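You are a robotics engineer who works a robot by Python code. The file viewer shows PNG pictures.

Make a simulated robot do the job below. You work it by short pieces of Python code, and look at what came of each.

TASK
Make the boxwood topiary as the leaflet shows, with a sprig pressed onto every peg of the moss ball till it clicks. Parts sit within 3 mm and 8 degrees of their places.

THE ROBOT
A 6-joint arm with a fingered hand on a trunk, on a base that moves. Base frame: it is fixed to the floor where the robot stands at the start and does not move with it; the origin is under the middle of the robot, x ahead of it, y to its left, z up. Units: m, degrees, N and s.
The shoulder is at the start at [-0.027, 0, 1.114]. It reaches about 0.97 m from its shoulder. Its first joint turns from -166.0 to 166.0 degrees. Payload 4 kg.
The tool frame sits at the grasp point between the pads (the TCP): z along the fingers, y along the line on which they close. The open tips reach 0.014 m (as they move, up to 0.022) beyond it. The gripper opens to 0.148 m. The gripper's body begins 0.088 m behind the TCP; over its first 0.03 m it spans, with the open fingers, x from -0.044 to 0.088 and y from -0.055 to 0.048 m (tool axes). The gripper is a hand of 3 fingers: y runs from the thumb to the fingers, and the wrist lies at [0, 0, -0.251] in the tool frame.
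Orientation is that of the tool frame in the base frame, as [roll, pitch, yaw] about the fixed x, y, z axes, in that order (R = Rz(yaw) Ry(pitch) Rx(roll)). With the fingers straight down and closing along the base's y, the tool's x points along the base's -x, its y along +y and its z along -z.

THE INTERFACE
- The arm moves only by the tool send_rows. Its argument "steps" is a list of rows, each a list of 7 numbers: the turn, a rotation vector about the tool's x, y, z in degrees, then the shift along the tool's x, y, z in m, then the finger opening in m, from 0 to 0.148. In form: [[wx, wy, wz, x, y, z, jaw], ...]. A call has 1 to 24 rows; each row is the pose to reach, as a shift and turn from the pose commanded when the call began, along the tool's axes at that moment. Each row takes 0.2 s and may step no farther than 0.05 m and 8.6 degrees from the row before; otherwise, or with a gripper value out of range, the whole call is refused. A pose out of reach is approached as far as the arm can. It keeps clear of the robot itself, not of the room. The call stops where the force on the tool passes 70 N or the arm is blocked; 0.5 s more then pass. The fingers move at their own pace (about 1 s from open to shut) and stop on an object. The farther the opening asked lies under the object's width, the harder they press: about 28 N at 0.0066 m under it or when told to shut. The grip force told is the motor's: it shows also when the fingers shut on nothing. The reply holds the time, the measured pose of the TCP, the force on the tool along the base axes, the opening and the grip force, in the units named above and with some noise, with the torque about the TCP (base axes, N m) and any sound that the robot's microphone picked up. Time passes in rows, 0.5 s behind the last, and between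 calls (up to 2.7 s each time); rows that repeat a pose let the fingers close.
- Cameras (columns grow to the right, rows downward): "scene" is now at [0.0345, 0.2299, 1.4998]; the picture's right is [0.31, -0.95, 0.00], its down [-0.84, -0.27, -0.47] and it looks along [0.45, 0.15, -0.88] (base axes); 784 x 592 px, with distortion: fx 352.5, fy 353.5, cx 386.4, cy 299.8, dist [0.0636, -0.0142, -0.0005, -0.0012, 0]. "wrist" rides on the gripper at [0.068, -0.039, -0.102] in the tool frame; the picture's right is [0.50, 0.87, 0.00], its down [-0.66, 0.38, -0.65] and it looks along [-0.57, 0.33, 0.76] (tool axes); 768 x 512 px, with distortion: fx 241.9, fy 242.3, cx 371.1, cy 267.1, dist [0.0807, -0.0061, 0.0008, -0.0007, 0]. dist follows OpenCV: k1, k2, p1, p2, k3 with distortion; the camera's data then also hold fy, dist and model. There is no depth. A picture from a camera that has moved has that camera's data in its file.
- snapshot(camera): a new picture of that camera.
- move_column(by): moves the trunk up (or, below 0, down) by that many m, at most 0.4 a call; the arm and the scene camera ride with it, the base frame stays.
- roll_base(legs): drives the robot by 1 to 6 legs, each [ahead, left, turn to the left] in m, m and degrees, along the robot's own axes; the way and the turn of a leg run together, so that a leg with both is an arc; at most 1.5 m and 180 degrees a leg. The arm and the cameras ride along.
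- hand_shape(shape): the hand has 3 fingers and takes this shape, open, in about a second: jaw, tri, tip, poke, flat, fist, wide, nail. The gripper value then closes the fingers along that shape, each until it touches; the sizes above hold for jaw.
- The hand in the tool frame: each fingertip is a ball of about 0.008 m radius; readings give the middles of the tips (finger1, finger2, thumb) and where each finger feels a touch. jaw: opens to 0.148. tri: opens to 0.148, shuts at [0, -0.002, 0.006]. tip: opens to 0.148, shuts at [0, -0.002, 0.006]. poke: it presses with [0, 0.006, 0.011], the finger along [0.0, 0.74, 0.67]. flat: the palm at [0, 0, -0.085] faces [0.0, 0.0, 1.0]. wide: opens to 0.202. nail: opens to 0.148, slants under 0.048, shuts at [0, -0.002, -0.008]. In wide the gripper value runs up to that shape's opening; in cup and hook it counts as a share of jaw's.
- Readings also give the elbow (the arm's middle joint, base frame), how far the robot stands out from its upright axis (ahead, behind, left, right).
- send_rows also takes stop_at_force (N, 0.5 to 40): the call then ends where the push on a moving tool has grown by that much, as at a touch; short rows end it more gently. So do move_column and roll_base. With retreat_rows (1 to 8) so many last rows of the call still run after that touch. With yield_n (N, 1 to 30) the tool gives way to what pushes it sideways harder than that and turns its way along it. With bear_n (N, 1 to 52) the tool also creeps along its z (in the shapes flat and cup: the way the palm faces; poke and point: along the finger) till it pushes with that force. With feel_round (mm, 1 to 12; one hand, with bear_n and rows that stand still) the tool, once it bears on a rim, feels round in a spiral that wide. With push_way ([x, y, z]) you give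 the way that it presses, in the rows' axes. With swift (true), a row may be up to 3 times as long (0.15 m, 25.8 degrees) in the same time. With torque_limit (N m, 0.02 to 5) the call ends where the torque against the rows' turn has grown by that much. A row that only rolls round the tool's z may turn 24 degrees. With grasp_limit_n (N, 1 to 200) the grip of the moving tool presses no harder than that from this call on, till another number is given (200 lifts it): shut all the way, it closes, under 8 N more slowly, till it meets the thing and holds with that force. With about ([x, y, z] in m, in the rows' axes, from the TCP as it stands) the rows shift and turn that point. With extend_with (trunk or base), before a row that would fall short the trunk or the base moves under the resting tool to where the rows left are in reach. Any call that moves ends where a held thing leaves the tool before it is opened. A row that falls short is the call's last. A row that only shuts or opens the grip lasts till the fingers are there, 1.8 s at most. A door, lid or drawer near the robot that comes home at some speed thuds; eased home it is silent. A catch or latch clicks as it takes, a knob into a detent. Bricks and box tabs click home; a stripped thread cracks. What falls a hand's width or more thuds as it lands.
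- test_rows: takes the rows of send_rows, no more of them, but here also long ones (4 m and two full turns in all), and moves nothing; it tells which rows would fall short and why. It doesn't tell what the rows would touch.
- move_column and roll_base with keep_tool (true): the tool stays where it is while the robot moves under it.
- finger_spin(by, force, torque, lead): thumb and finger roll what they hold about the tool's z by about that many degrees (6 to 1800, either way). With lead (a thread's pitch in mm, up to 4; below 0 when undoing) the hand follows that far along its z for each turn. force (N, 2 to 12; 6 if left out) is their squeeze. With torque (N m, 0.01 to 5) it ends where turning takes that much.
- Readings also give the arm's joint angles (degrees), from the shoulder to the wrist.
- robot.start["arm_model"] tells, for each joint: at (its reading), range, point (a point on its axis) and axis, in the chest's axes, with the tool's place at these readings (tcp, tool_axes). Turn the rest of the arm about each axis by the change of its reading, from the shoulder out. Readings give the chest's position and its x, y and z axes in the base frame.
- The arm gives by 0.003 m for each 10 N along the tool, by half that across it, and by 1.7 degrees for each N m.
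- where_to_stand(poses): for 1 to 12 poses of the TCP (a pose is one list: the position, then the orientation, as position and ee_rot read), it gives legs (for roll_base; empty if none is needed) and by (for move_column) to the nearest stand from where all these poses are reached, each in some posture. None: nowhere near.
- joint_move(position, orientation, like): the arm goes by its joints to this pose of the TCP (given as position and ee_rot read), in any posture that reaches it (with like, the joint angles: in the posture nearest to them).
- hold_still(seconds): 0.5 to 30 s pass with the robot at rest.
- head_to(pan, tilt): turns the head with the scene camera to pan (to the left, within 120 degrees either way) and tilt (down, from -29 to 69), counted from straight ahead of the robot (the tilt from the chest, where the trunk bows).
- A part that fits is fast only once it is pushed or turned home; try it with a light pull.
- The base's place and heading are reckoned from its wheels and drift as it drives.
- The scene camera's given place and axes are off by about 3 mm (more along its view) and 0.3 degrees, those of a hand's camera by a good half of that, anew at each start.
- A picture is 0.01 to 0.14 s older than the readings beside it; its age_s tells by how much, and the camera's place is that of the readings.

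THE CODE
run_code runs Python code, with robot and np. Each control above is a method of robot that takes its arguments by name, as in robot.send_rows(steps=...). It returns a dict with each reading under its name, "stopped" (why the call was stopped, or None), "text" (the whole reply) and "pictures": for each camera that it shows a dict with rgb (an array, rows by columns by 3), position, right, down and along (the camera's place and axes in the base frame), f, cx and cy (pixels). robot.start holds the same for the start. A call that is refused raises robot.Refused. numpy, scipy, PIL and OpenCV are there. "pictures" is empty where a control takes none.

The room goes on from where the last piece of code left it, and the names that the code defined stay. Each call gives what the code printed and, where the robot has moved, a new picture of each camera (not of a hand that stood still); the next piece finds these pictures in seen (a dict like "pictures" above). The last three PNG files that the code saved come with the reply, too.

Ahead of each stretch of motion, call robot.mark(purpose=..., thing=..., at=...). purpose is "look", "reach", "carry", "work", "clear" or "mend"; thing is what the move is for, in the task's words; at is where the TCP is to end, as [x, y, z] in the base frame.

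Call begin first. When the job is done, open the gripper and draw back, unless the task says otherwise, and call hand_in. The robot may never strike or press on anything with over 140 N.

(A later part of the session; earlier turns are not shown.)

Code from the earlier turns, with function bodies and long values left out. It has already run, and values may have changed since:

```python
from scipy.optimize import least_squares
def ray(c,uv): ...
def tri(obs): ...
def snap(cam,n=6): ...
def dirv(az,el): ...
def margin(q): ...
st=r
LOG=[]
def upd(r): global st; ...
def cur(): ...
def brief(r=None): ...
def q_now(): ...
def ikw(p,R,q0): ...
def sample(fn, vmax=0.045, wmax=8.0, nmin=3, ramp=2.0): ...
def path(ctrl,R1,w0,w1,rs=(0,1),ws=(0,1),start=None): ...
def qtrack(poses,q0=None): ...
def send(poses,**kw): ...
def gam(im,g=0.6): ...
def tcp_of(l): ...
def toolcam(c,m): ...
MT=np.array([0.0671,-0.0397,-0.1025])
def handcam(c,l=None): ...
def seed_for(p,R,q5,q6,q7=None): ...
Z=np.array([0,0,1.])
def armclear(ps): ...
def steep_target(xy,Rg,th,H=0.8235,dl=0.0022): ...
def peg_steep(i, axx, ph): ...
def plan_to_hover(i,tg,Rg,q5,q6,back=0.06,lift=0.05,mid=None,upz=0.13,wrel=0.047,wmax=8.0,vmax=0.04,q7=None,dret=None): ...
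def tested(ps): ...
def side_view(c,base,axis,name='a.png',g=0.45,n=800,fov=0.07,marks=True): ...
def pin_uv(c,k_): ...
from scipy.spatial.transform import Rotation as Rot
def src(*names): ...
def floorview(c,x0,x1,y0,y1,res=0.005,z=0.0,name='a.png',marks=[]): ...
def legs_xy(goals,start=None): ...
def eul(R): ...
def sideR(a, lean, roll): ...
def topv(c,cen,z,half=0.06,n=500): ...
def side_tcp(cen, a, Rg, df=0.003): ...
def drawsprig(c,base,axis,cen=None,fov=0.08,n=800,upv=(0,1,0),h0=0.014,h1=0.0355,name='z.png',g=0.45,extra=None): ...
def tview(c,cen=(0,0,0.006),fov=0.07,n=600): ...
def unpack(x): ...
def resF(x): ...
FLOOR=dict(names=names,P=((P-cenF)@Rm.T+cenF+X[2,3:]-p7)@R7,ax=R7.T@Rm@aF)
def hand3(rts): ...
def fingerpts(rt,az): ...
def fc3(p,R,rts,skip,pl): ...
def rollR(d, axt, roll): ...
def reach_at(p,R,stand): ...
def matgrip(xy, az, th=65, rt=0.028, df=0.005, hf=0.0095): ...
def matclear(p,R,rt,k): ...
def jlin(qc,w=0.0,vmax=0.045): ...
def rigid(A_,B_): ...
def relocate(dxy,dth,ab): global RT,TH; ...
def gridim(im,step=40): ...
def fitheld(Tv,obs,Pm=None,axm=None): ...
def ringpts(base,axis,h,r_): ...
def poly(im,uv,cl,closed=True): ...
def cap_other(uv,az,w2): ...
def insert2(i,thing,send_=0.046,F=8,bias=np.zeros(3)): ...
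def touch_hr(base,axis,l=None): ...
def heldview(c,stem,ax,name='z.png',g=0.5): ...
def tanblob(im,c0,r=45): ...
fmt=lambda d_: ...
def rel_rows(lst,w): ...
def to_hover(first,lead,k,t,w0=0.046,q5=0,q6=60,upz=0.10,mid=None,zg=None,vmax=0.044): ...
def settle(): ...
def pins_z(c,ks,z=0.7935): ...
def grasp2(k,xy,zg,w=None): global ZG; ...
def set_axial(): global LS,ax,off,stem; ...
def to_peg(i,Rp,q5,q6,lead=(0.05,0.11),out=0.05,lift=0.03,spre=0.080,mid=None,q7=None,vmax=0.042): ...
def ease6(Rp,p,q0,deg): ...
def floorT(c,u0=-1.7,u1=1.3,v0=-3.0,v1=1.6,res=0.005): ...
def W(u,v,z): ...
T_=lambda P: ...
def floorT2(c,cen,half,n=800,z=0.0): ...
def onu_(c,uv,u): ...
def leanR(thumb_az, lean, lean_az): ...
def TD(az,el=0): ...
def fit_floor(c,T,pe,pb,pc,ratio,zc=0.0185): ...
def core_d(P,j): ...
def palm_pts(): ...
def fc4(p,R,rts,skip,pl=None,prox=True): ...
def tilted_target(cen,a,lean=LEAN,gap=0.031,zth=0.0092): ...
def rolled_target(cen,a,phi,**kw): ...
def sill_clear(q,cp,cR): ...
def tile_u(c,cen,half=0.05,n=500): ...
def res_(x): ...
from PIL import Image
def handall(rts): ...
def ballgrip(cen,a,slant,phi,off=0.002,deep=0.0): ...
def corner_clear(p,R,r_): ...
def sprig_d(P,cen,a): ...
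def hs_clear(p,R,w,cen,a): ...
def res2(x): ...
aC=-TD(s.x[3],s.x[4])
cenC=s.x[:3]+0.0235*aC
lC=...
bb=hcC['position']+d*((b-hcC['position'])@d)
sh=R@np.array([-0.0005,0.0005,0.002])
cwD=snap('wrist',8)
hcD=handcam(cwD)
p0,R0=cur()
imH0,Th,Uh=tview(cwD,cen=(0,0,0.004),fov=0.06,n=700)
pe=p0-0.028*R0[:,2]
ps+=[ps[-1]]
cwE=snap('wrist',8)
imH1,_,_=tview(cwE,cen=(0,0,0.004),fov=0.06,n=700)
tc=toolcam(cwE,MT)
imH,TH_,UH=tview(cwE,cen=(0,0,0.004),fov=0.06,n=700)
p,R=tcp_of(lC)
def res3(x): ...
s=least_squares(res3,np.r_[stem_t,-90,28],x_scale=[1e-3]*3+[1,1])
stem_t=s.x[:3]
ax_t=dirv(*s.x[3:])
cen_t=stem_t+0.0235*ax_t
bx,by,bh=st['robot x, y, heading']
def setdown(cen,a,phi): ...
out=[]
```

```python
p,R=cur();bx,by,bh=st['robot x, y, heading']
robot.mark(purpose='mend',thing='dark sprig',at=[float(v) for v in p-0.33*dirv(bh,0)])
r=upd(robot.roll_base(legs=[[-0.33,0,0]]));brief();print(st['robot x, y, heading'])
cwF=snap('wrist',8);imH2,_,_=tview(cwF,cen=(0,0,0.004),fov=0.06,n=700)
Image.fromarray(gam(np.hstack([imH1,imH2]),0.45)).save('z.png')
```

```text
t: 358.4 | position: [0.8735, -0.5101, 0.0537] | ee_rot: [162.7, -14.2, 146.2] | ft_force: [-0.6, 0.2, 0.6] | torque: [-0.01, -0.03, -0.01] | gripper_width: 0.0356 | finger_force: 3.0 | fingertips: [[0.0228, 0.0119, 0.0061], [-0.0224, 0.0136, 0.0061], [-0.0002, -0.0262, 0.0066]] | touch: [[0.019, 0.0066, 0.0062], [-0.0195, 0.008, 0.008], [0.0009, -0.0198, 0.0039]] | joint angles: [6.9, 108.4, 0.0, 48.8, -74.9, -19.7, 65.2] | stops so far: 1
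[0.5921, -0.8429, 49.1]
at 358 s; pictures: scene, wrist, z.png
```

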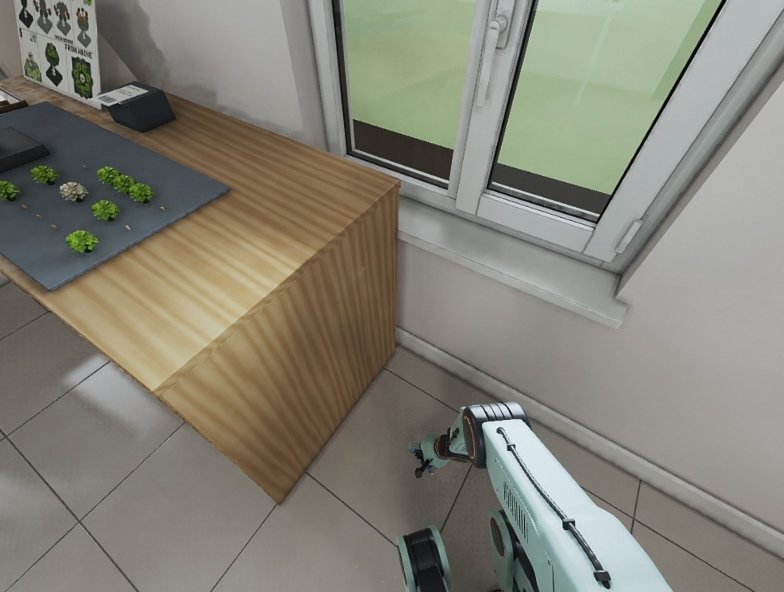

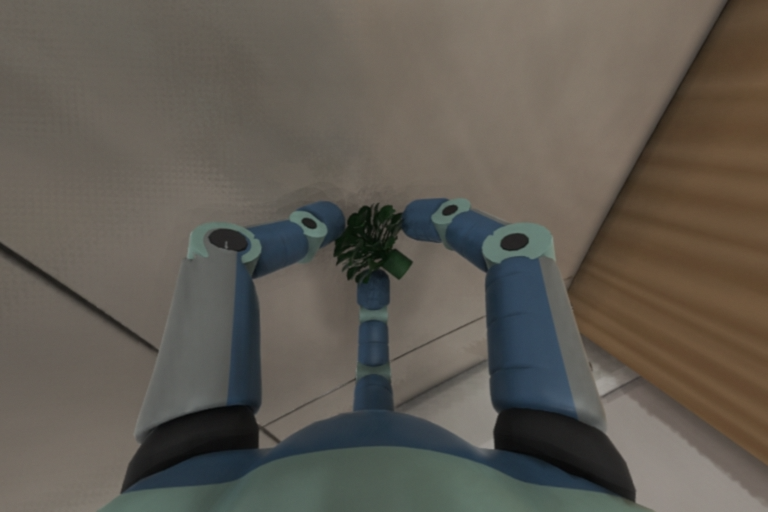

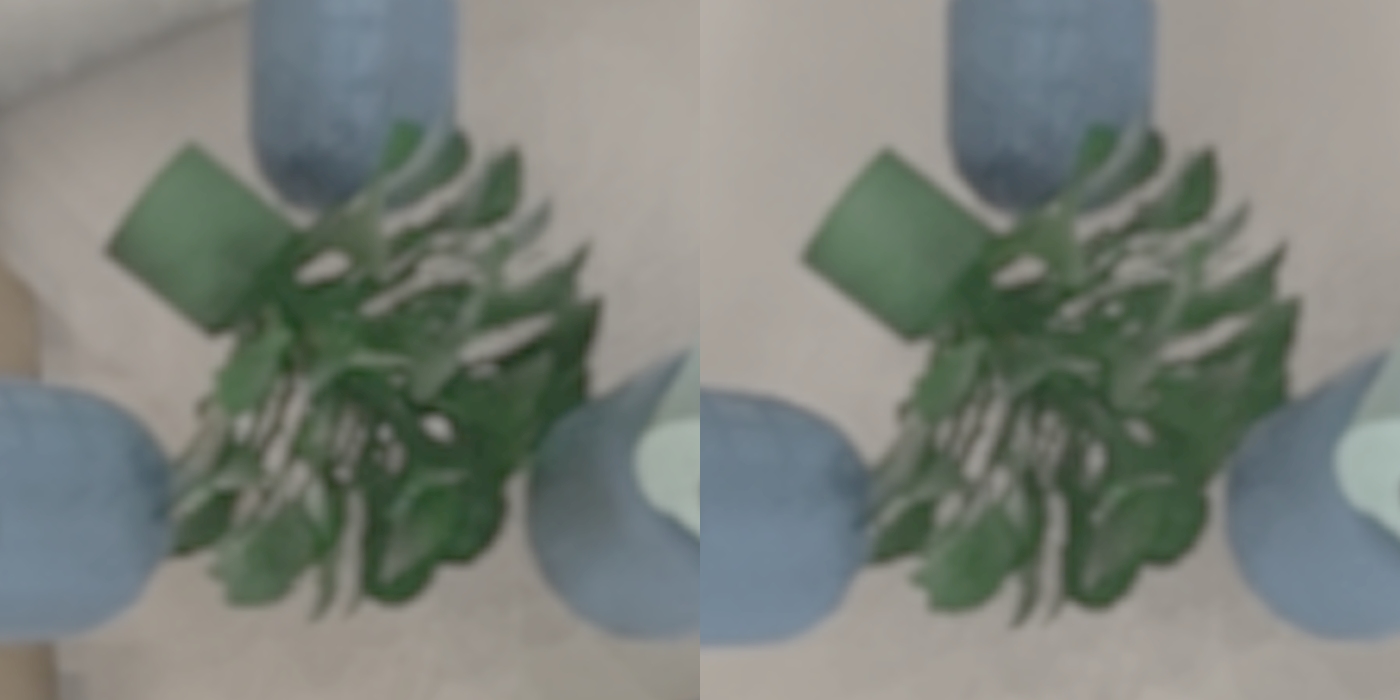

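```python
bx,by,bh=st['robot x, y, heading']
stem_t=stem_t+np.array([0.0004,0.0,0.0003]);cen_t=stem_t+0.0235*ax_t
def plan_sd(x,y,psi,phi=3,el=-3):
    cen=np.r_[np.array([bx,by])+x*dirv(bh,0)[:2]+y*dirv(bh+90,0)[:2],0.0205]
    a0=dirv(bh+psi,0);a=dirv(bh+psi,el);sg=1 if np.cross(a0,Z)@dirv(bh+180,0)>0 else -1
    p1,R1=setdown(cen,a0,sg*phi);Rx=Rot.from_rotvec(np.radians(el)*np.cross(a0,Z)).as_matrix();R1=Rx@R1;p1=cen-R1@cen_t
    Rg=Rot.from_rotvec(np.radians(sg*22)*a0).as_matrix()@sideR(a0,10,0);p2=side_tcp(cen+0.002*a0,a0,Rg,df=0.002)
    return cen,a0,p1,R1,p2,Rg
for x,y,psi in((0.36,0.03,60),(0.36,0.03,52),(0.37,0.02,52),(0.35,0.03,60)):
    cen,a0,p1,R1,p2,Rg=plan_sd(x,y,psi)
    ps=sample(path([p1+0.03*Z,p1+0.012*Z],R1,0,0),vmax=0.02,wmax=8)
    Q=qtrack(ps);q1,_=ikw(p1-0.003*Z,R1,Q[-1,:6])
    ps2=sample(path([p2],Rg,0,0,start=(p1,R1)),vmax=0.02,wmax=5);Q2=qtrack(ps2,q1)
    print(x,y,psi,len(ps),(R1@ax_t).round(2),Q[-1].round(0),q1.round(0),'step',np.abs(np.diff(Q[:,:6],axis=0)).max().round(),np.abs(np.diff(Q2[:,:6],axis=0)).max().round(),Q2[-1].round(0),min(margin(q[:6]).min() for q in np.r_[Q,Q2]).round(1))
    tested(ps[::2]+[(p1-0.003*Z,R1,0)]+ps2[::2]+[ps2[-1]])
```

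```text
0.36 0.03 60 18 [-0.33  0.94 -0.05] [  7. 110.  59. -58. -26. 171.   0.] [  7. 113.  53. -62. -25. 175.] step 8.0 20.0 [-14. 113.  51.  76. -27.  59.   0.] 1.3
every row is in reach
0.36 0.03 52 19 [-0.19  0.98 -0.05] [  6. 110.  61. -46. -28. 168.   0.] [  6. 113.  55. -49. -26. 171.] step 8.0 21.0 [-15. 114.  47.  90. -27.  53.   0.] 4.0
every row is in reach
0.37 0.02 52 19 [-0.19  0.98 -0.05] [  7. 110.  59. -50. -26. 171.   0.] [  7. 113.  53. -54. -25. 175.] step 8.0 23.0 [-13. 114.  45.  91. -26.  50.   0.] 0.7
every row is in reach
0.35 0.03 60 18 [-0.33  0.94 -0.05] [  7. 110.  60. -55. -27. 168.   0.] [  7. 113.  55. -59. -26. 172.] step 8.0 19.0 [-14. 113.  53.  73. -27.  62.   0.] 4.4
every row is in reach
at 358 s; pictures: scene, wrist
```

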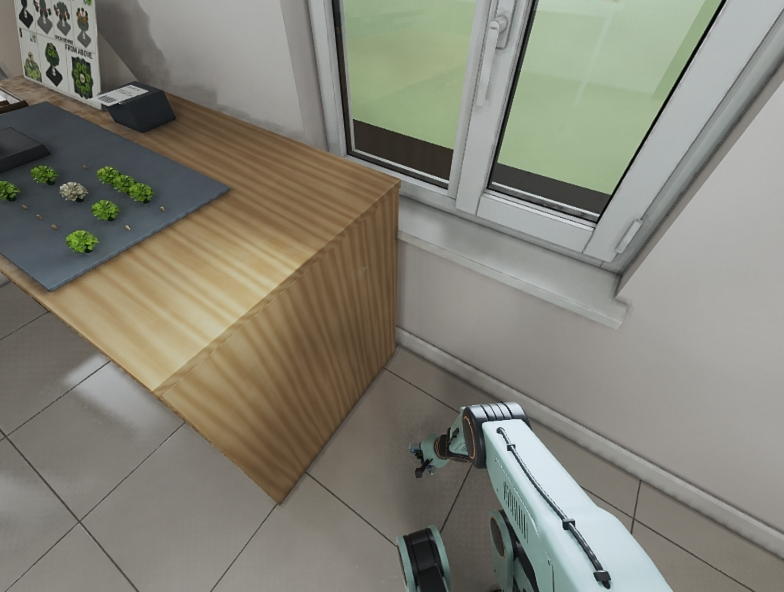

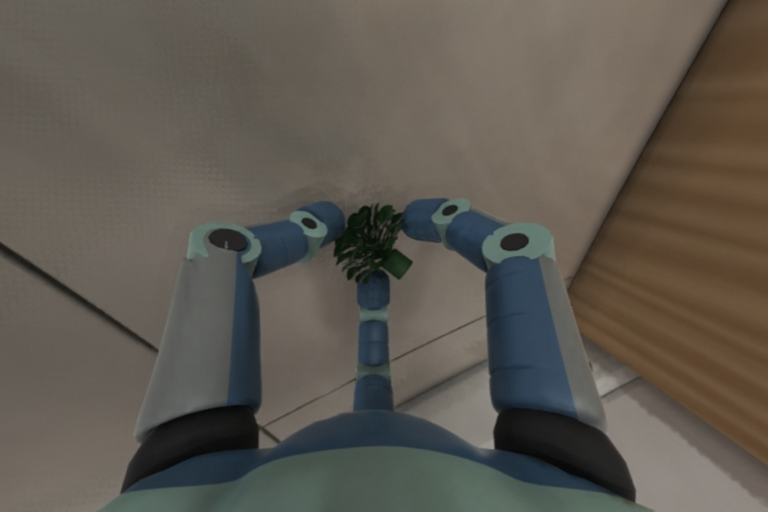

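```python
cenS,aS,p1,R1,p2,Rg2=plan_sd(0.352,0.03,56)
ps=sample(path([p1+0.03*Z,p1+0.008*Z],R1,0,0),vmax=0.02,wmax=8);ps+=[ps[-1]]
if tested(ps):
    robot.mark(purpose='mend',thing='dark sprig',at=[float(v) for v in p1])
    r=send(ps);brief()
    ps=[(p1+dz*Z,R1,0) for dz in(0.006,0.004,0.002,0.001,0,-0.001,-0.002,-0.003,-0.004)]
    r=send(ps,stop_at_force=2.0);brief()
    p,R=cur();print((p+R@cen_t),R@ax_t,[(p+R@t)[2].round(4) for t in st['fingertips']])
    cwG=snap('wrist',8);imH3,_,_=tview(cwG,cen=(0,0,0.004),fov=0.06,n=700)
    Image.fromarray(gam(np.hstack([imH2,imH3]),0.45)).save('z.png')
```

```text
every row is in reach
t: 363.1 | position: [0.7991, -0.5601, 0.0311] | ee_rot: [-156.4, -3.1, 14.8] | ft_force: [-0.1, -0.9, -0.1] | torque: [-0.04, -0.02, 0.0] | gripper_width: 0.0356 | finger_force: 3.1 | fingertips: [[0.0228, 0.0119, 0.0061], [-0.024, 0.0135, 0.0068], [-0.0002, -0.0262, 0.0066]] | touch: [[0.0191, 0.0072, 0.0071], [-0.0205, 0.0075, 0.0067], [0.0002, -0.0203, 0.0048]] | joint angles: [6.2, 110.5, 0.0, 59.9, -49.7, -27.6, 166.8] | joints allow a turn about the tool's z of: [0.0, -190.0] | stops so far: 1
t: 365.2 | position: [0.7998, -0.562, 0.0251] | ee_rot: [-156.5, -2.5, 14.9] | ft_force: [-0.1, -0.3, 0.2] | torque: [0.0, 0.0, 0.03] | gripper_width: 0.0357 | finger_force: 2.8 | fingertips: [[0.0219, 0.0117, 0.0073], [-0.0238, 0.0123, 0.005], [0.0005, -0.0247, 0.0059]] | touch: [[0.0184, 0.0066, 0.0061], [-0.0199, 0.007, 0.007], [-0.0002, -0.0202, 0.0035]] | joint angles: [6.5, 111.8, 0.0, 57.5, -52.5, -26.7, 169.7] | joints allow a turn about the tool's z of: [0.0, -180.0] | stops so far: 1 | stopped in row 8: the force on the tool changed by as much as was asked; the commanded pose now lies on the row's line, as far along as the tool got
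[ 0.7994 -0.5581  0.0205] [-0.2642  0.963  -0.0524] [np.float64(0.0147), np.float64(0.0146), np.float64(0.0296)]
at 365 s; pictures: scene, wrist, z.png
```

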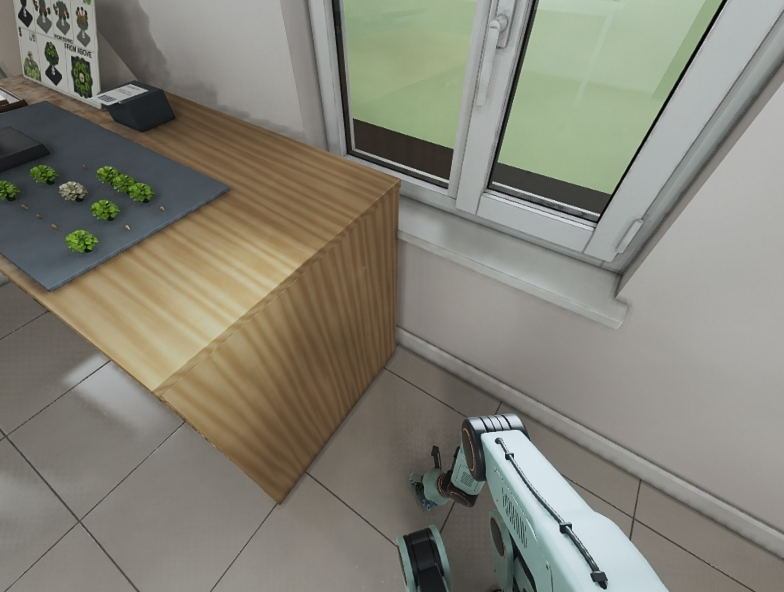

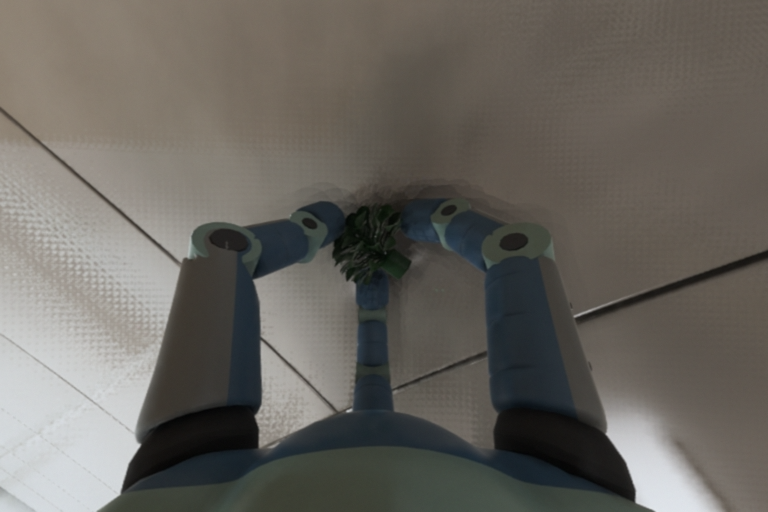

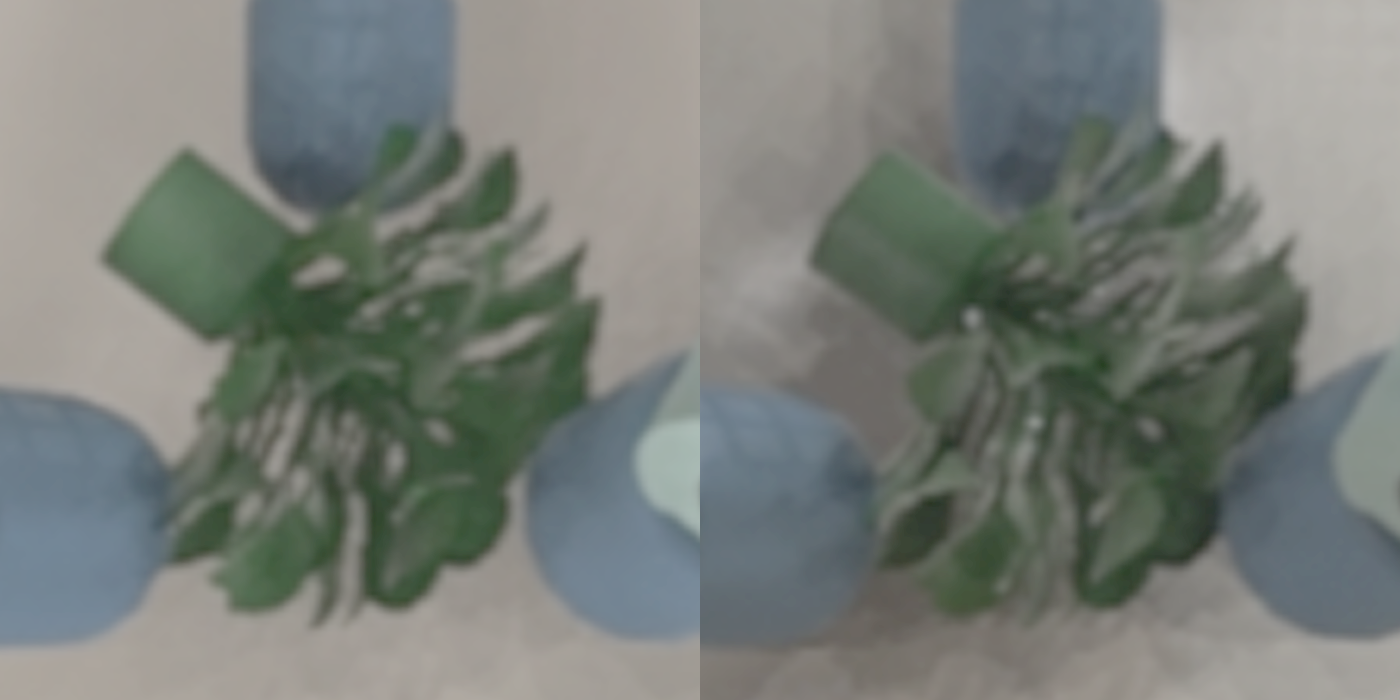

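```python
p,R=cur();cenS=p+R@cen_t;aS=R@ax_t
r=send([(p,R,0.040),(p,R,0.044),(p+0.001*Z,R,0.049),(p+0.002*Z,R,0.054),(p+0.002*Z,R,0.054)]);brief()
cwH=snap('wrist',8);hcH=handcam(cwH);lH=dict(st)
imS,TS_,US_=drawsprig(hcH,cenS-0.0235*aS,aS,cen=cenS,fov=0.08,n=980,upv=(0,0,1),h0=0.0135,h1=0.030)
```

```text
t: 367.9 | position: [0.7998, -0.5613, 0.0274] | ee_rot: [-156.5, -2.5, 14.9] | ft_force: [0.1, 0.5, -0.5] | torque: [-0.02, 0.02, 0.03] | gripper_width: 0.0534 | finger_force: 0.0 | fingertips: [[0.03, 0.0166, 0.0061], [-0.0305, 0.017, 0.0059], [-0.0011, -0.0351, 0.0055]] | joint angles: [6.5, 111.4, 0.0, 58.2, -52.0, -26.9, 169.2] | joints allow a turn about the tool's z of: [0.0, -180.0] | stops so far: 1
at 368 s; pictures: scene, wrist, z.png
```

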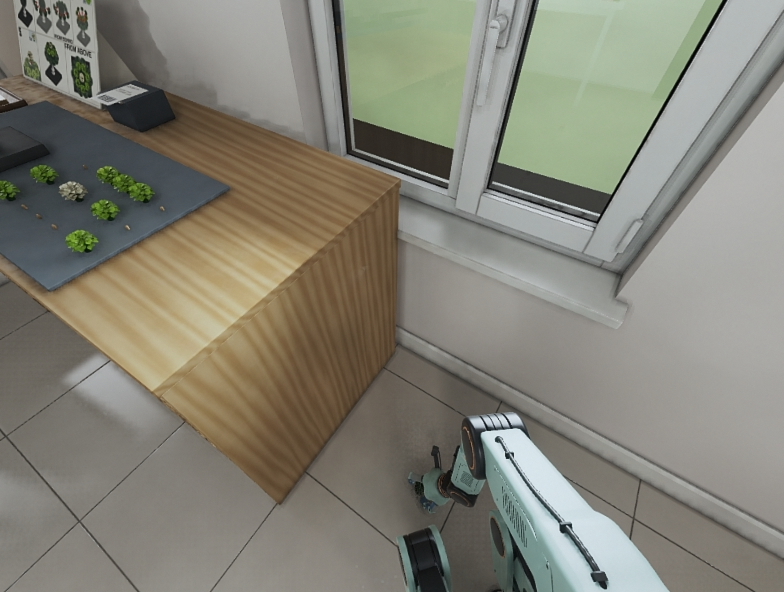

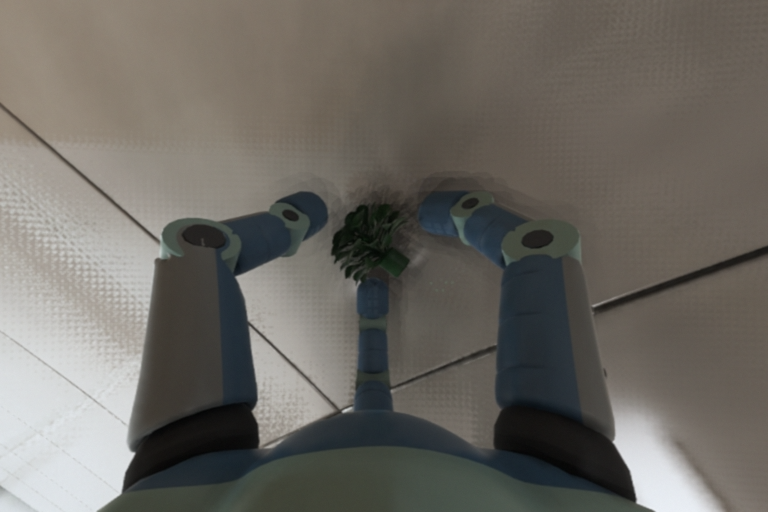

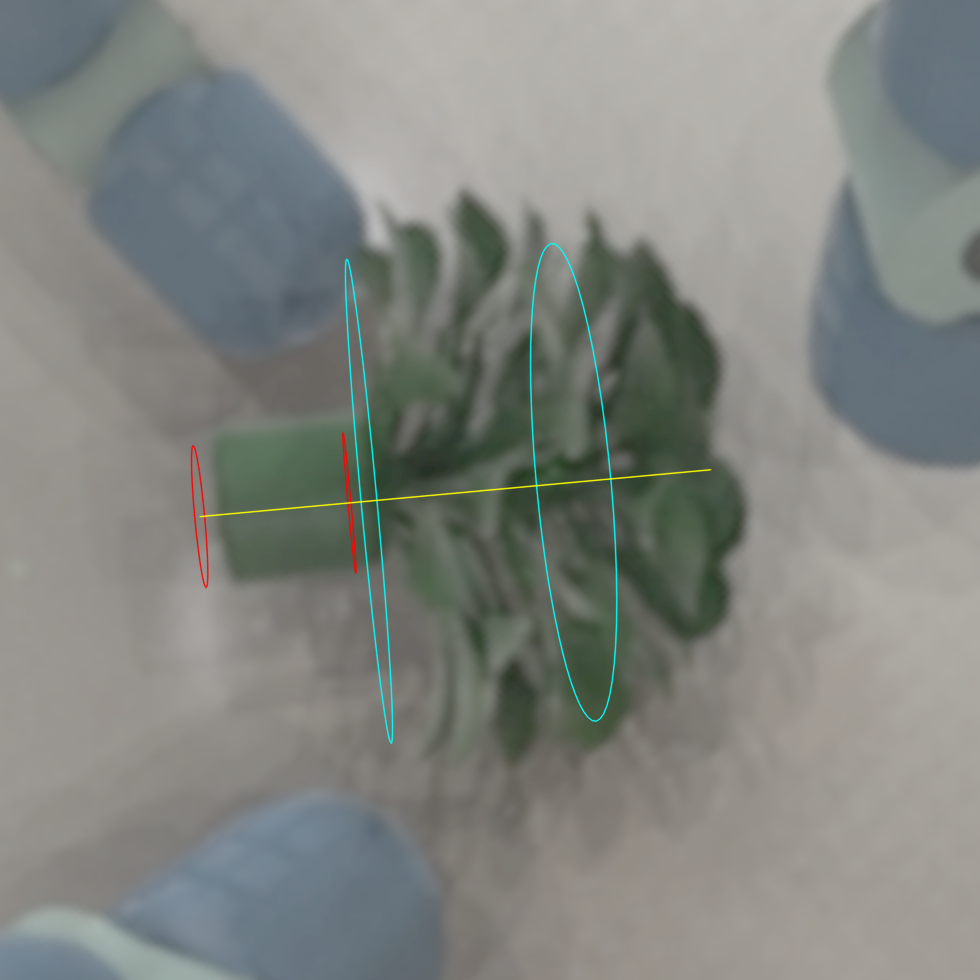

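```python
b0=cenS-0.0235*aS;d=ray(hcH,US_(226,506));b1=hcH['position']+d*((b0-hcH['position'])@d)
a0=aS*[1,1,0];a0/=np.linalg.norm(a0);cen1=b1+0.0235*aS;print(b1,cen1)
sg=1 if np.cross(a0,Z)@dirv(bh+180,0)>0 else -1
def sidepose(b,a,lean=10,roll=20,df=0.002):
    Rg=Rot.from_rotvec(np.radians(sg*roll)*a).as_matrix()@sideR(a,lean,0);return side_tcp(b+0.0255*a,a,Rg,df=df),Rg
p2,Rg2=sidepose(b1,aS);pre=p2-0.008*Rg2[:,2]
p0,R0=cur()
ps=sample(path([(p0+pre)/2+0.004*Z,pre],Rg2,0.054,0.054),vmax=0.01,wmax=4.5);ps+=[ps[-1]]
Q=qtrack(ps)
for (p,R,w),q in zip(ps+[(p2,Rg2,0.054)],np.r_[Q,Q[-1:]]):
    H=handall([w/2+0.008]*3);print(q.round(0),hs_clear(p,R,w,cen1,aS),((H[:,:3]@R.T+p)[:,2]-H[:,3]).min().round(4))
if tested(ps) and min(min(hs_clear(p,R,w,cen1,aS)) for p,R,w in ps)>2.5:
    robot.mark(purpose='mend',thing='dark sprig',at=[float(v) for v in p2])
    r=send(ps);brief()
    cwI=snap('wrist',8);hcI=handcam(cwI);lI=dict(st)
    imI,TI_,UI_=drawsprig(hcI,b1,aS,cen=cen1,fov=0.08,n=980,upv=(0,0,1),h0=0.0135,h1=0.030)
```

```text
[ 0.8045 -0.5788  0.0218] [ 0.7983 -0.5562  0.0206]
[  6. 111.  60. -48. -26. 166.   0.] [7.2, 6.5, 7.2] 0.0066
[  4. 110.  61. -40. -24. 160.   0.] [7.2, 6.6, 7.6] 0.0076
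[  1. 108.  63. -27. -22. 150.   0.] [7.2, 6.7, 8.0] 0.0089
[ -1. 108.  64. -12. -20. 137.   0.] [7.4, 6.9, 8.4] 0.01
[ -4. 107.  64.   5. -18. 123.   0.] [7.6, 7.1, 8.7] 0.011
[ -6. 107.  63.  24. -18. 107.   0.] [7.9, 7.3, 8.9] 0.0119
[ -9. 108.  62.  43. -18.  90.   0.] [8.1, 7.6, 9.0] 0.0126
[-11. 108.  59.  62. -20.  74.   0.] [8.3, 7.9, 8.8] 0.0132
[-14. 110.  56.  77. -23.  61.   0.] [8.4, 8.2, 8.5] 0.0137
[-15. 111.  53.  86. -26.  53.   0.] [8.5, 8.4, 8.2] 0.0138
[-16. 112.  52.  90. -27.  49.   0.] [8.5, 8.5, 8.0] 0.013
[-16. 112.  52.  90. -27.  49.   0.] [8.5, 8.5, 8.0] 0.013
[-16. 112.  52.  90. -27.  49.   0.] [8.1, 8.1, 7.1] 0.0057
every row is in reach
t: 370.5 | position: [0.7956, -0.5563, 0.033] | ee_rot: [166.8, -20.0, 16.2] | ft_force: [0.4, 0.3, 0.5] | torque: [0.0, 0.0, -0.02] | gripper_width: 0.0534 | finger_force: 0.1 | fingertips: [[0.03, 0.0166, 0.0061], [-0.0305, 0.017, 0.0059], [-0.0011, -0.0351, 0.0055]] | joint angles: [-15.5, 111.8, 0.0, 50.8, 91.1, -27.2, 48.4] | joints allow a turn about the tool's z of: [120.0, -220.0] | stops so far: 1
at 370 s; pictures: scene, wrist, z.png
```

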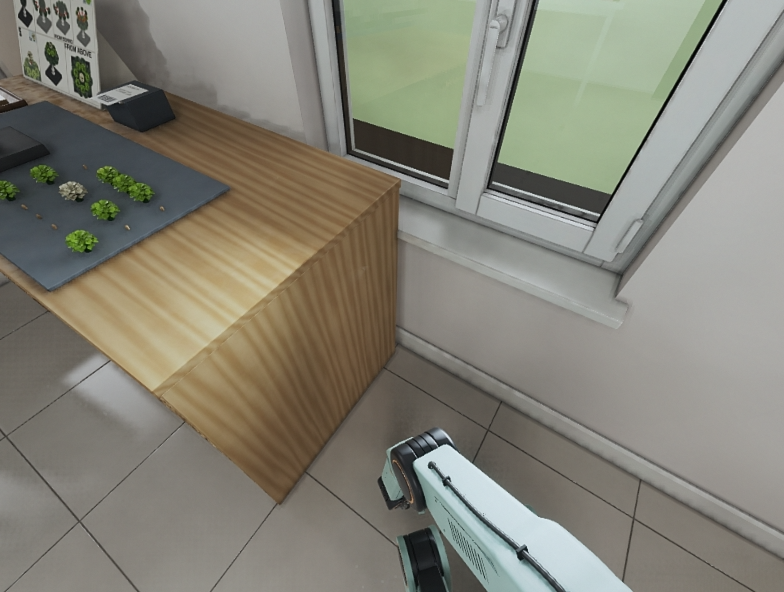

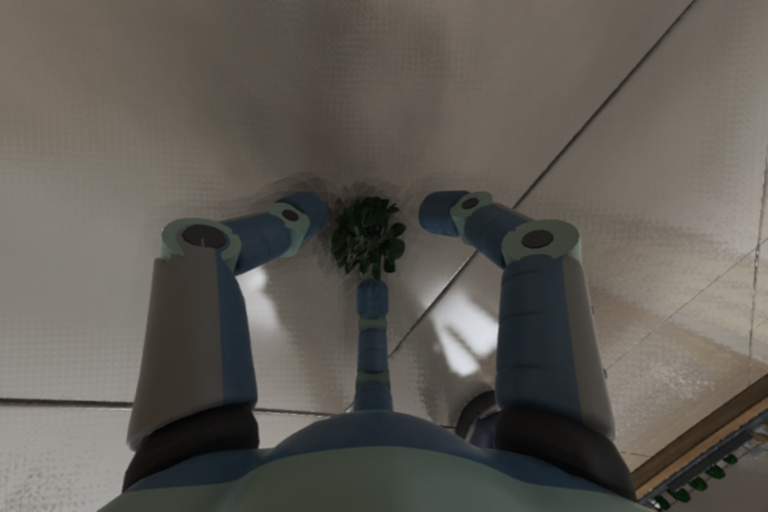

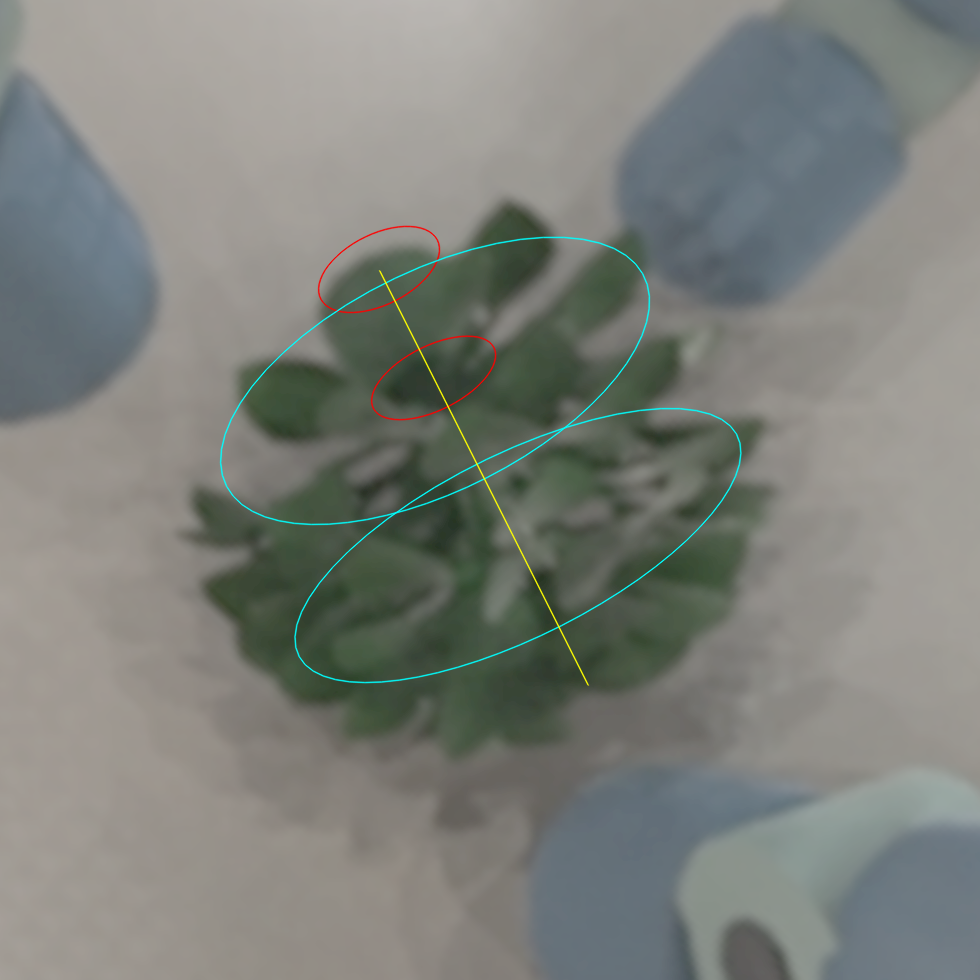

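```python
P,rs=tri([(hcH,US_(226,506)),(hcI,UI_(386,292))]);print(P,b1,rs)
d=ray(hcI,UI_(386,292));b2=hcI['position']+d*((P-hcI['position'])@d);print(b2)
a2=aS*[1,1,0];a2/=np.linalg.norm(a2);a2=a2*np.cos(np.radians(1.5))-Z*np.sin(np.radians(1.5))
p2,Rg2=sidepose(b2,a2,lean=11);p0,R0=cur();print(p2,R0.T@(p2-p0),ikw(p2,Rg2,q_now()))
H=handall([0.035]*3);print(((H[:,:3]@Rg2.T+p2)[:,2]-H[:,3]).min())
ps=sample(path([p2],Rg2,0.054,0.051),vmax=0.004);ps+=[ps[-1]]*2
if tested(ps):
    r=send(ps,stop_at_force=4);brief()
    cwJ=snap('wrist',8);hcJ=handcam(cwJ);lJ=dict(st)
    imJ,TJ_,UJ_=drawsprig(hcJ,b2,a2,cen=cen1,fov=0.08,n=980,upv=(0,0,1),h0=0.0135,h1=0.030)
    p,R=cur();print(R.T@(b2-p),R.T@a2)
```

```text
[ 0.8037 -0.5791  0.0189] [ 0.8045 -0.5788  0.0218] [array([ 0.3, -1.1]), array([0.2, 1. ])]
[ 0.8041 -0.5787  0.0186]
[ 0.7967 -0.5591  0.0234] [-0.003   0.0008  0.0096] (array([-15.1364, 113.764 ,  47.7901,  91.9619, -26.8523,  47.0773]), np.float64(1.808778594932987e-06))
0.0031849611814531668
every row is in reach
t: 372.0 | position: [0.7949, -0.562, 0.0238] | ee_rot: [167.4, -19.7, 15.9] | ft_force: [0.3, 0.1, -0.3] | mean force: [0.06, 0.0, -0.18] | torque: [-0.01, 0.01, 0.04] | gripper_width: 0.0509 | finger_force: 0.0 | fingertips: [[0.0293, 0.017, 0.0058], [-0.0293, 0.0175, 0.0061], [0.0, -0.0346, 0.0055]] | joint angles: [-15.0, 113.8, 0.0, 48.1, 91.8, -26.7, 47.1] | joints allow a turn about the tool's z of: [120.0, -220.0] | stops so far: 1
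[0.0023 0.0168 0.0102] [ 0.0004 -0.9816 -0.1908]
at 372 s; pictures: scene, wrist, z.png
```

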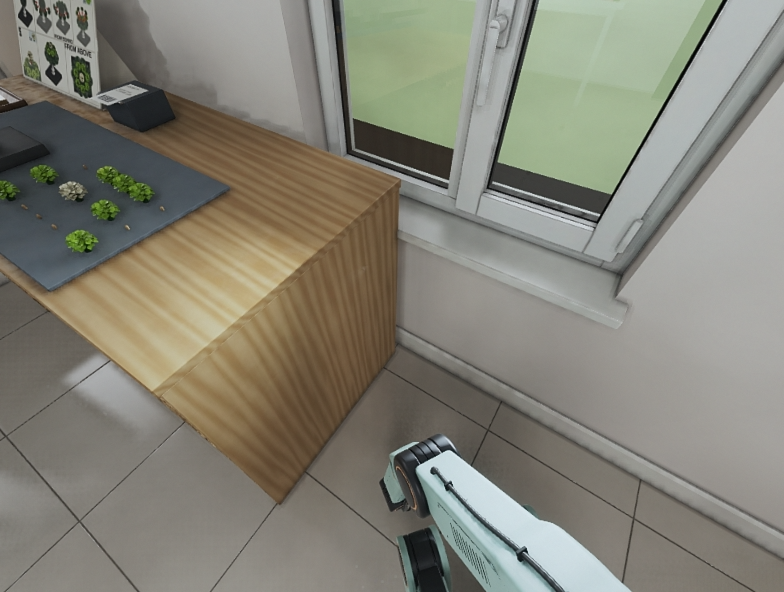

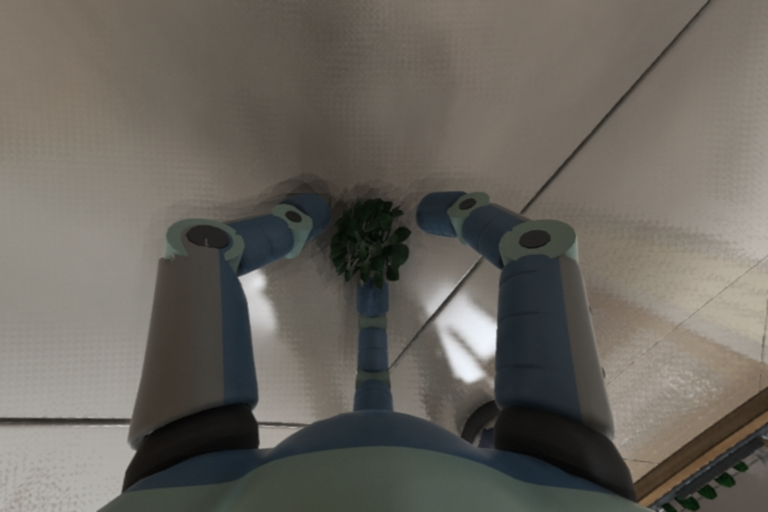

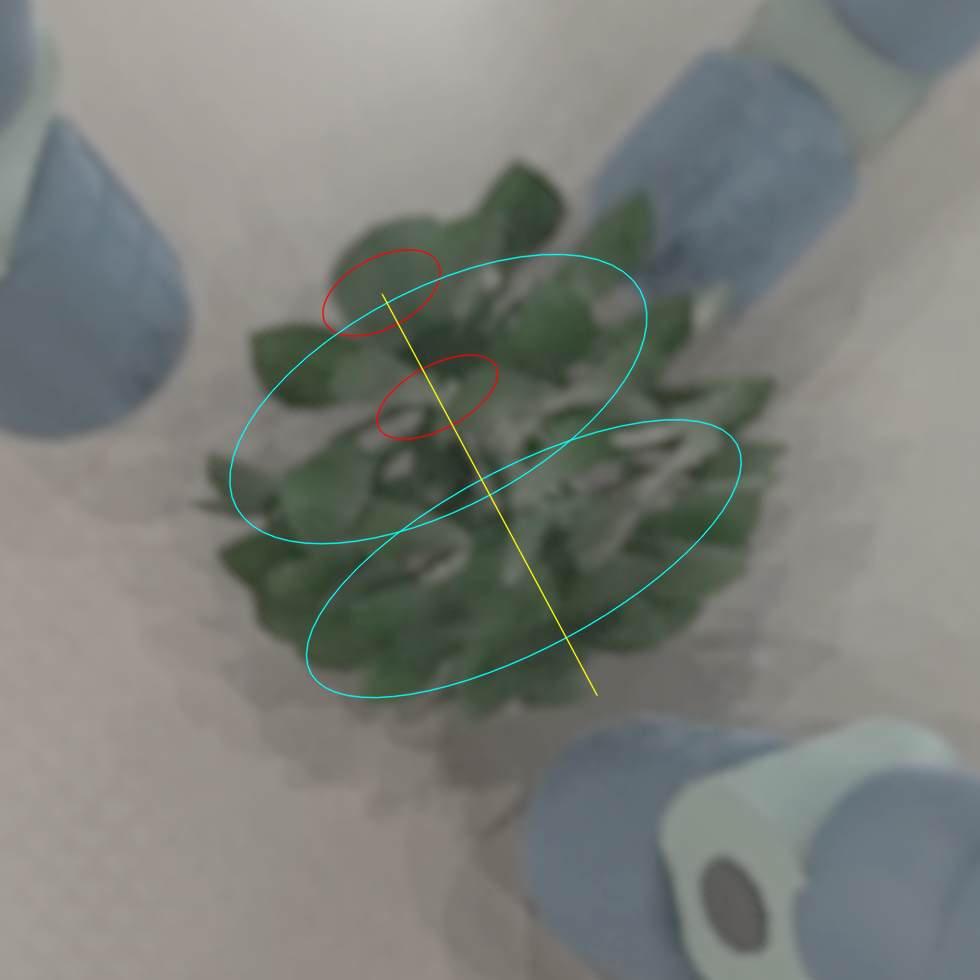

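```python
p,R=cur();d=ray(hcJ,UJ_(396,262));b3_=hcJ['position']+d*((b2-hcJ['position'])@d)
print('plan',Rg2.T@(b2-p2),'seen',R.T@(b3_-p),'ray in tool',R.T@d, 'z',b3_[2])
bz=hcJ['position']+d*((0.0195-hcJ['position'][2])/d[2]);print('at z .0195',R.T@(bz-p))
l1=[l for l in LOG if l.get('finger_force',0)>4 and 'touch' in l and l['position'][2]<0.2][:3]
for l in l1: print(l['t'],l['gripper_width'],l['finger_force'],l['fingertips'],l['touch'])
print(FLOOR['P'][-1],FLOOR['ax'])
```

```text
plan [0.     0.0193 0.0095] seen [0.0008 0.0187 0.0083] ray in tool [-0.468   0.4122  0.7817] z 0.020282603483032527
at z .0195 [0.0003 0.0191 0.0091]
197.8 0.0277 8.1 [[0.0161, 0.01, 0.0038], [-0.0217, 0.0127, 0.0061], [-0.0002, -0.019, 0.0065]] [[0.0139, 0.0091, 0.0033], [-0.0187, 0.0088, 0.0046], [-0.0011, -0.0144, 0.0063]]
198.8 0.0271 9.4 [[0.0161, 0.01, 0.0038], [-0.0217, 0.0127, 0.0061], [0.0002, -0.0203, 0.0062]] [[0.0122, 0.0086, 0.0042], [-0.0187, 0.0083, 0.005], [-0.0021, -0.0152, 0.0073]]
200.4 0.026 9.0 [[0.0162, 0.0091, 0.0045], [-0.0217, 0.0127, 0.0061], [0.0001, -0.0194, 0.0059]] [[0.0132, 0.0104, 0.0038], [-0.0191, 0.0083, 0.0048], [-0.0015, -0.0142, 0.0068]]
[-0.0105  0.0241  0.0088] [ 0.313  -0.9348 -0.1677]
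at 372 s; pictures: none, as the robot has not moved
```

```python
p,R=cur();stem_t=np.array([0.0005,0.0189,0.0087]);ax_t=R.T@a2
imK0,TK_,UK_=tview(cwJ,cen=(0,0,0.004),fov=0.06,n=700)
r=send([(p,R,0.0)]*3,grasp_limit_n=4);brief()
cwK=snap('wrist',8);imK1,_,_=tview(cwK,cen=(0,0,0.004),fov=0.06,n=700)
Image.fromarray(gam(np.hstack([imK0,imK1]),0.45)).save('y.png')
heldview(cwK,stem_t,ax_t);p,R=cur();touch_hr(p+R@stem_t,R@ax_t)
```

```text
t: 373.6 | position: [0.7949, -0.562, 0.0238] | ee_rot: [167.4, -19.7, 15.9] | ft_force: [-0.2, 0.4, -0.8] | mean force: [0.01, 0.03, 0.06] | torque: [-0.01, 0.0, 0.0] | gripper_width: 0.0287 | finger_force: 3.7 | fingertips: [[0.02, 0.0126, 0.0061], [-0.0217, 0.0132, 0.0061], [-0.0001, -0.0219, 0.0063]] | touch: [[0.0134, 0.0095, 0.007], [-0.0189, 0.0077, 0.0051], [-0.001, -0.0159, 0.0063]] | joint angles: [-15.0, 113.8, 0.0, 48.1, 91.8, -26.7, 47.1] | joints allow a turn about the tool's z of: [120.0, -220.0] | stops so far: 1
   touch h,r 9.6 12.9  tip h,r 6.7 19.5
   touch h,r 11.7 19.5  tip h,r 6.1 22.3
   touch h,r 34.6 4.5  tip h,r 40.5 5.5
at 374 s; pictures: scene, wrist, y.png, z.png
```

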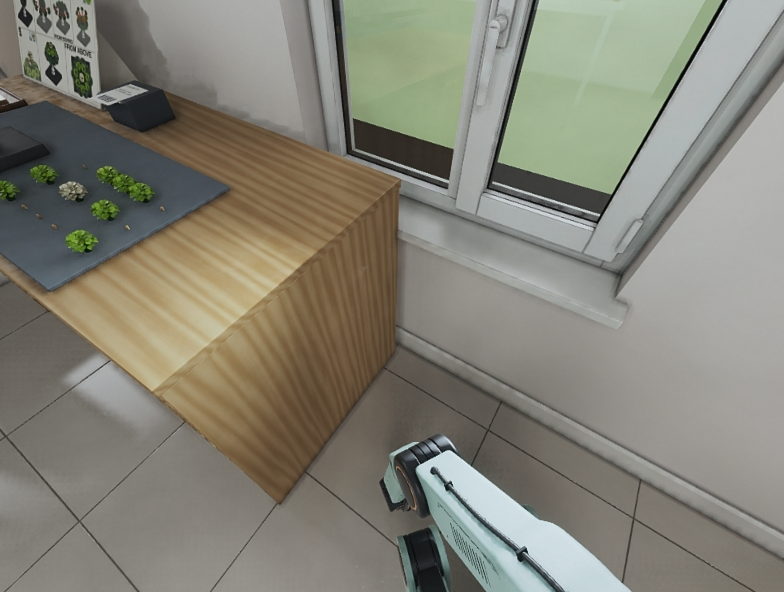

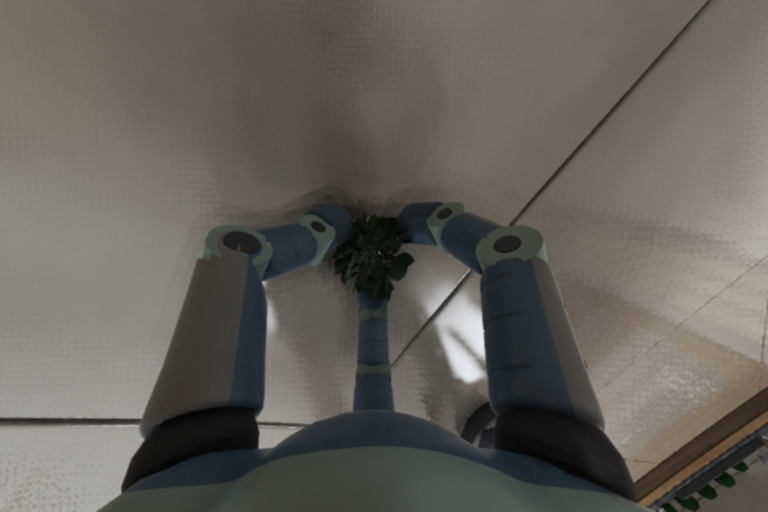

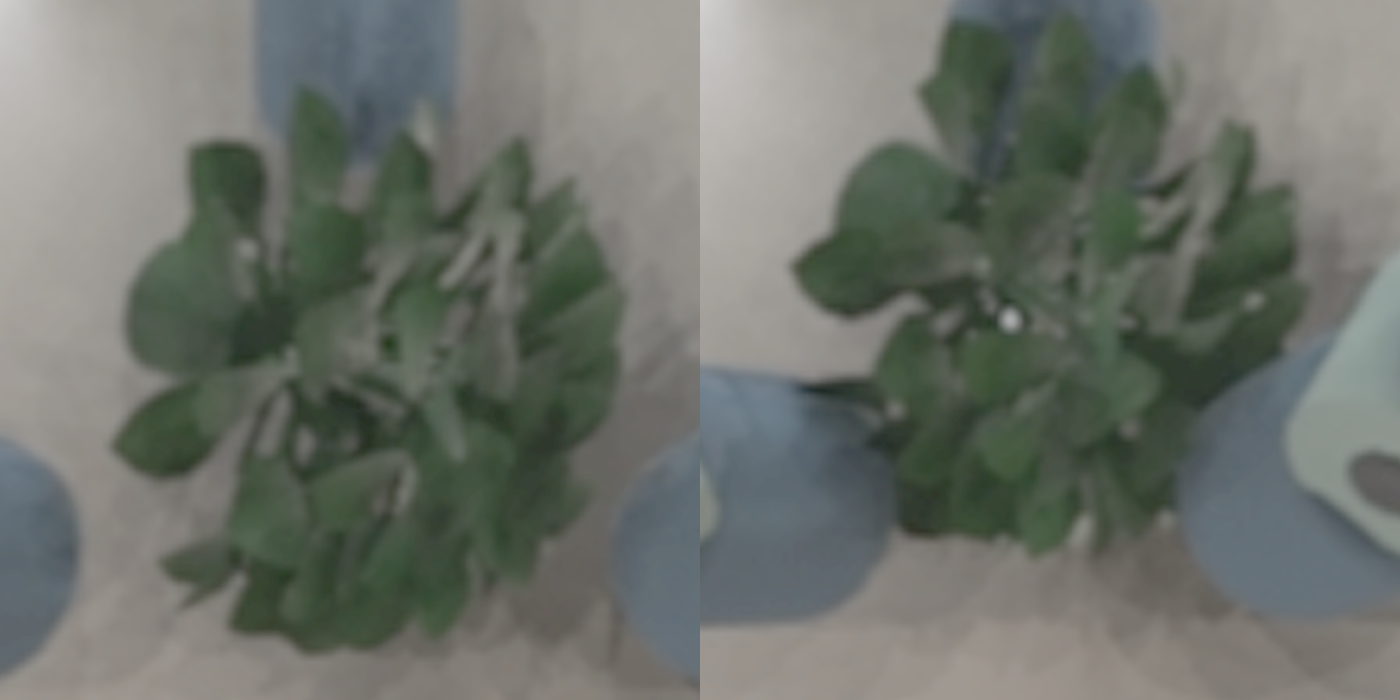

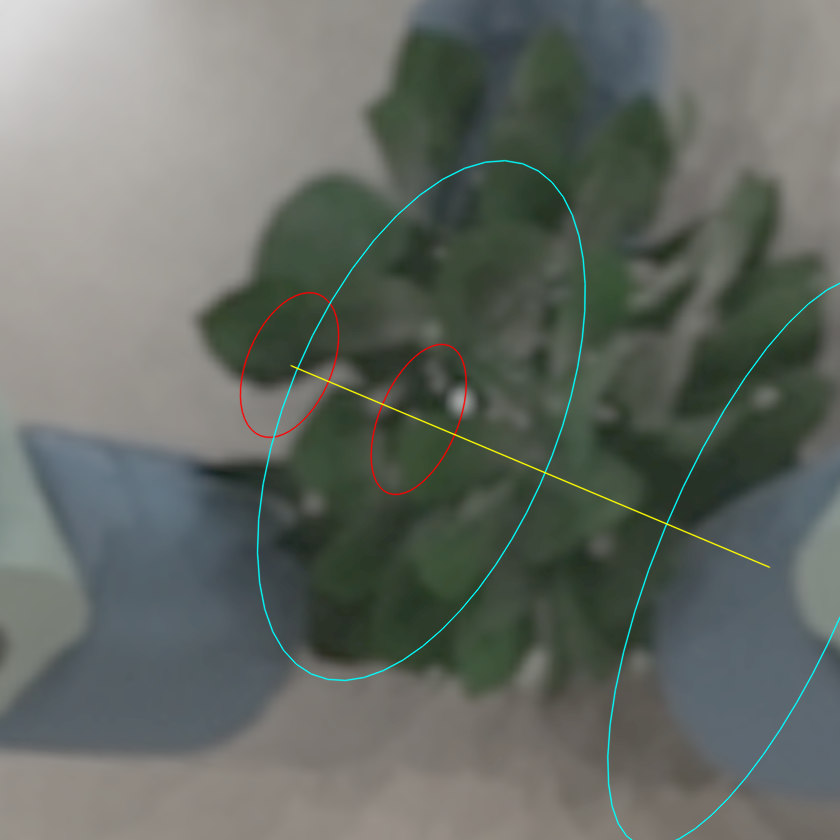

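```python
p0,R0=cur();pe=p0+0.03*Z
robot.mark(purpose='mend',thing='dark sprig',at=[float(v) for v in pe])
ps=[(p0,R0,0)]+sample(path([pe],R0,0,0),vmax=0.008);ps+=[ps[-1]]
r=send(ps,grasp_limit_n=7);brief()
cwL=snap('wrist',10);imK2,_,_=tview(cwL,cen=(0,0,0.004),fov=0.06,n=700)
Image.fromarray(gam(np.hstack([imK1,imK2]),0.45)).save('y.png')
```

```text
t: 375.3 | position: [0.7955, -0.5594, 0.0531] | ee_rot: [167.3, -19.8, 16.0] | ft_force: [-0.3, -0.2, 0.0] | torque: [0.02, -0.01, 0.0] | gripper_width: 0.0295 | finger_force: 6.9 | fingertips: [[0.0195, 0.012, 0.0057], [-0.0213, 0.0131, 0.0061], [0.0001, -0.0208, 0.0058]] | touch: [[0.0144, 0.0098, 0.0056], [-0.0191, 0.0074, 0.0053], [-0.001, -0.0163, 0.0063]] | joint angles: [-15.3, 107.1, 0.0, 59.3, 82.9, -27.0, 57.3] | joints allow a turn about the tool's z of: [110.0, -230.0] | stops so far: 1
at 375 s; pictures: scene, wrist, y.png
```

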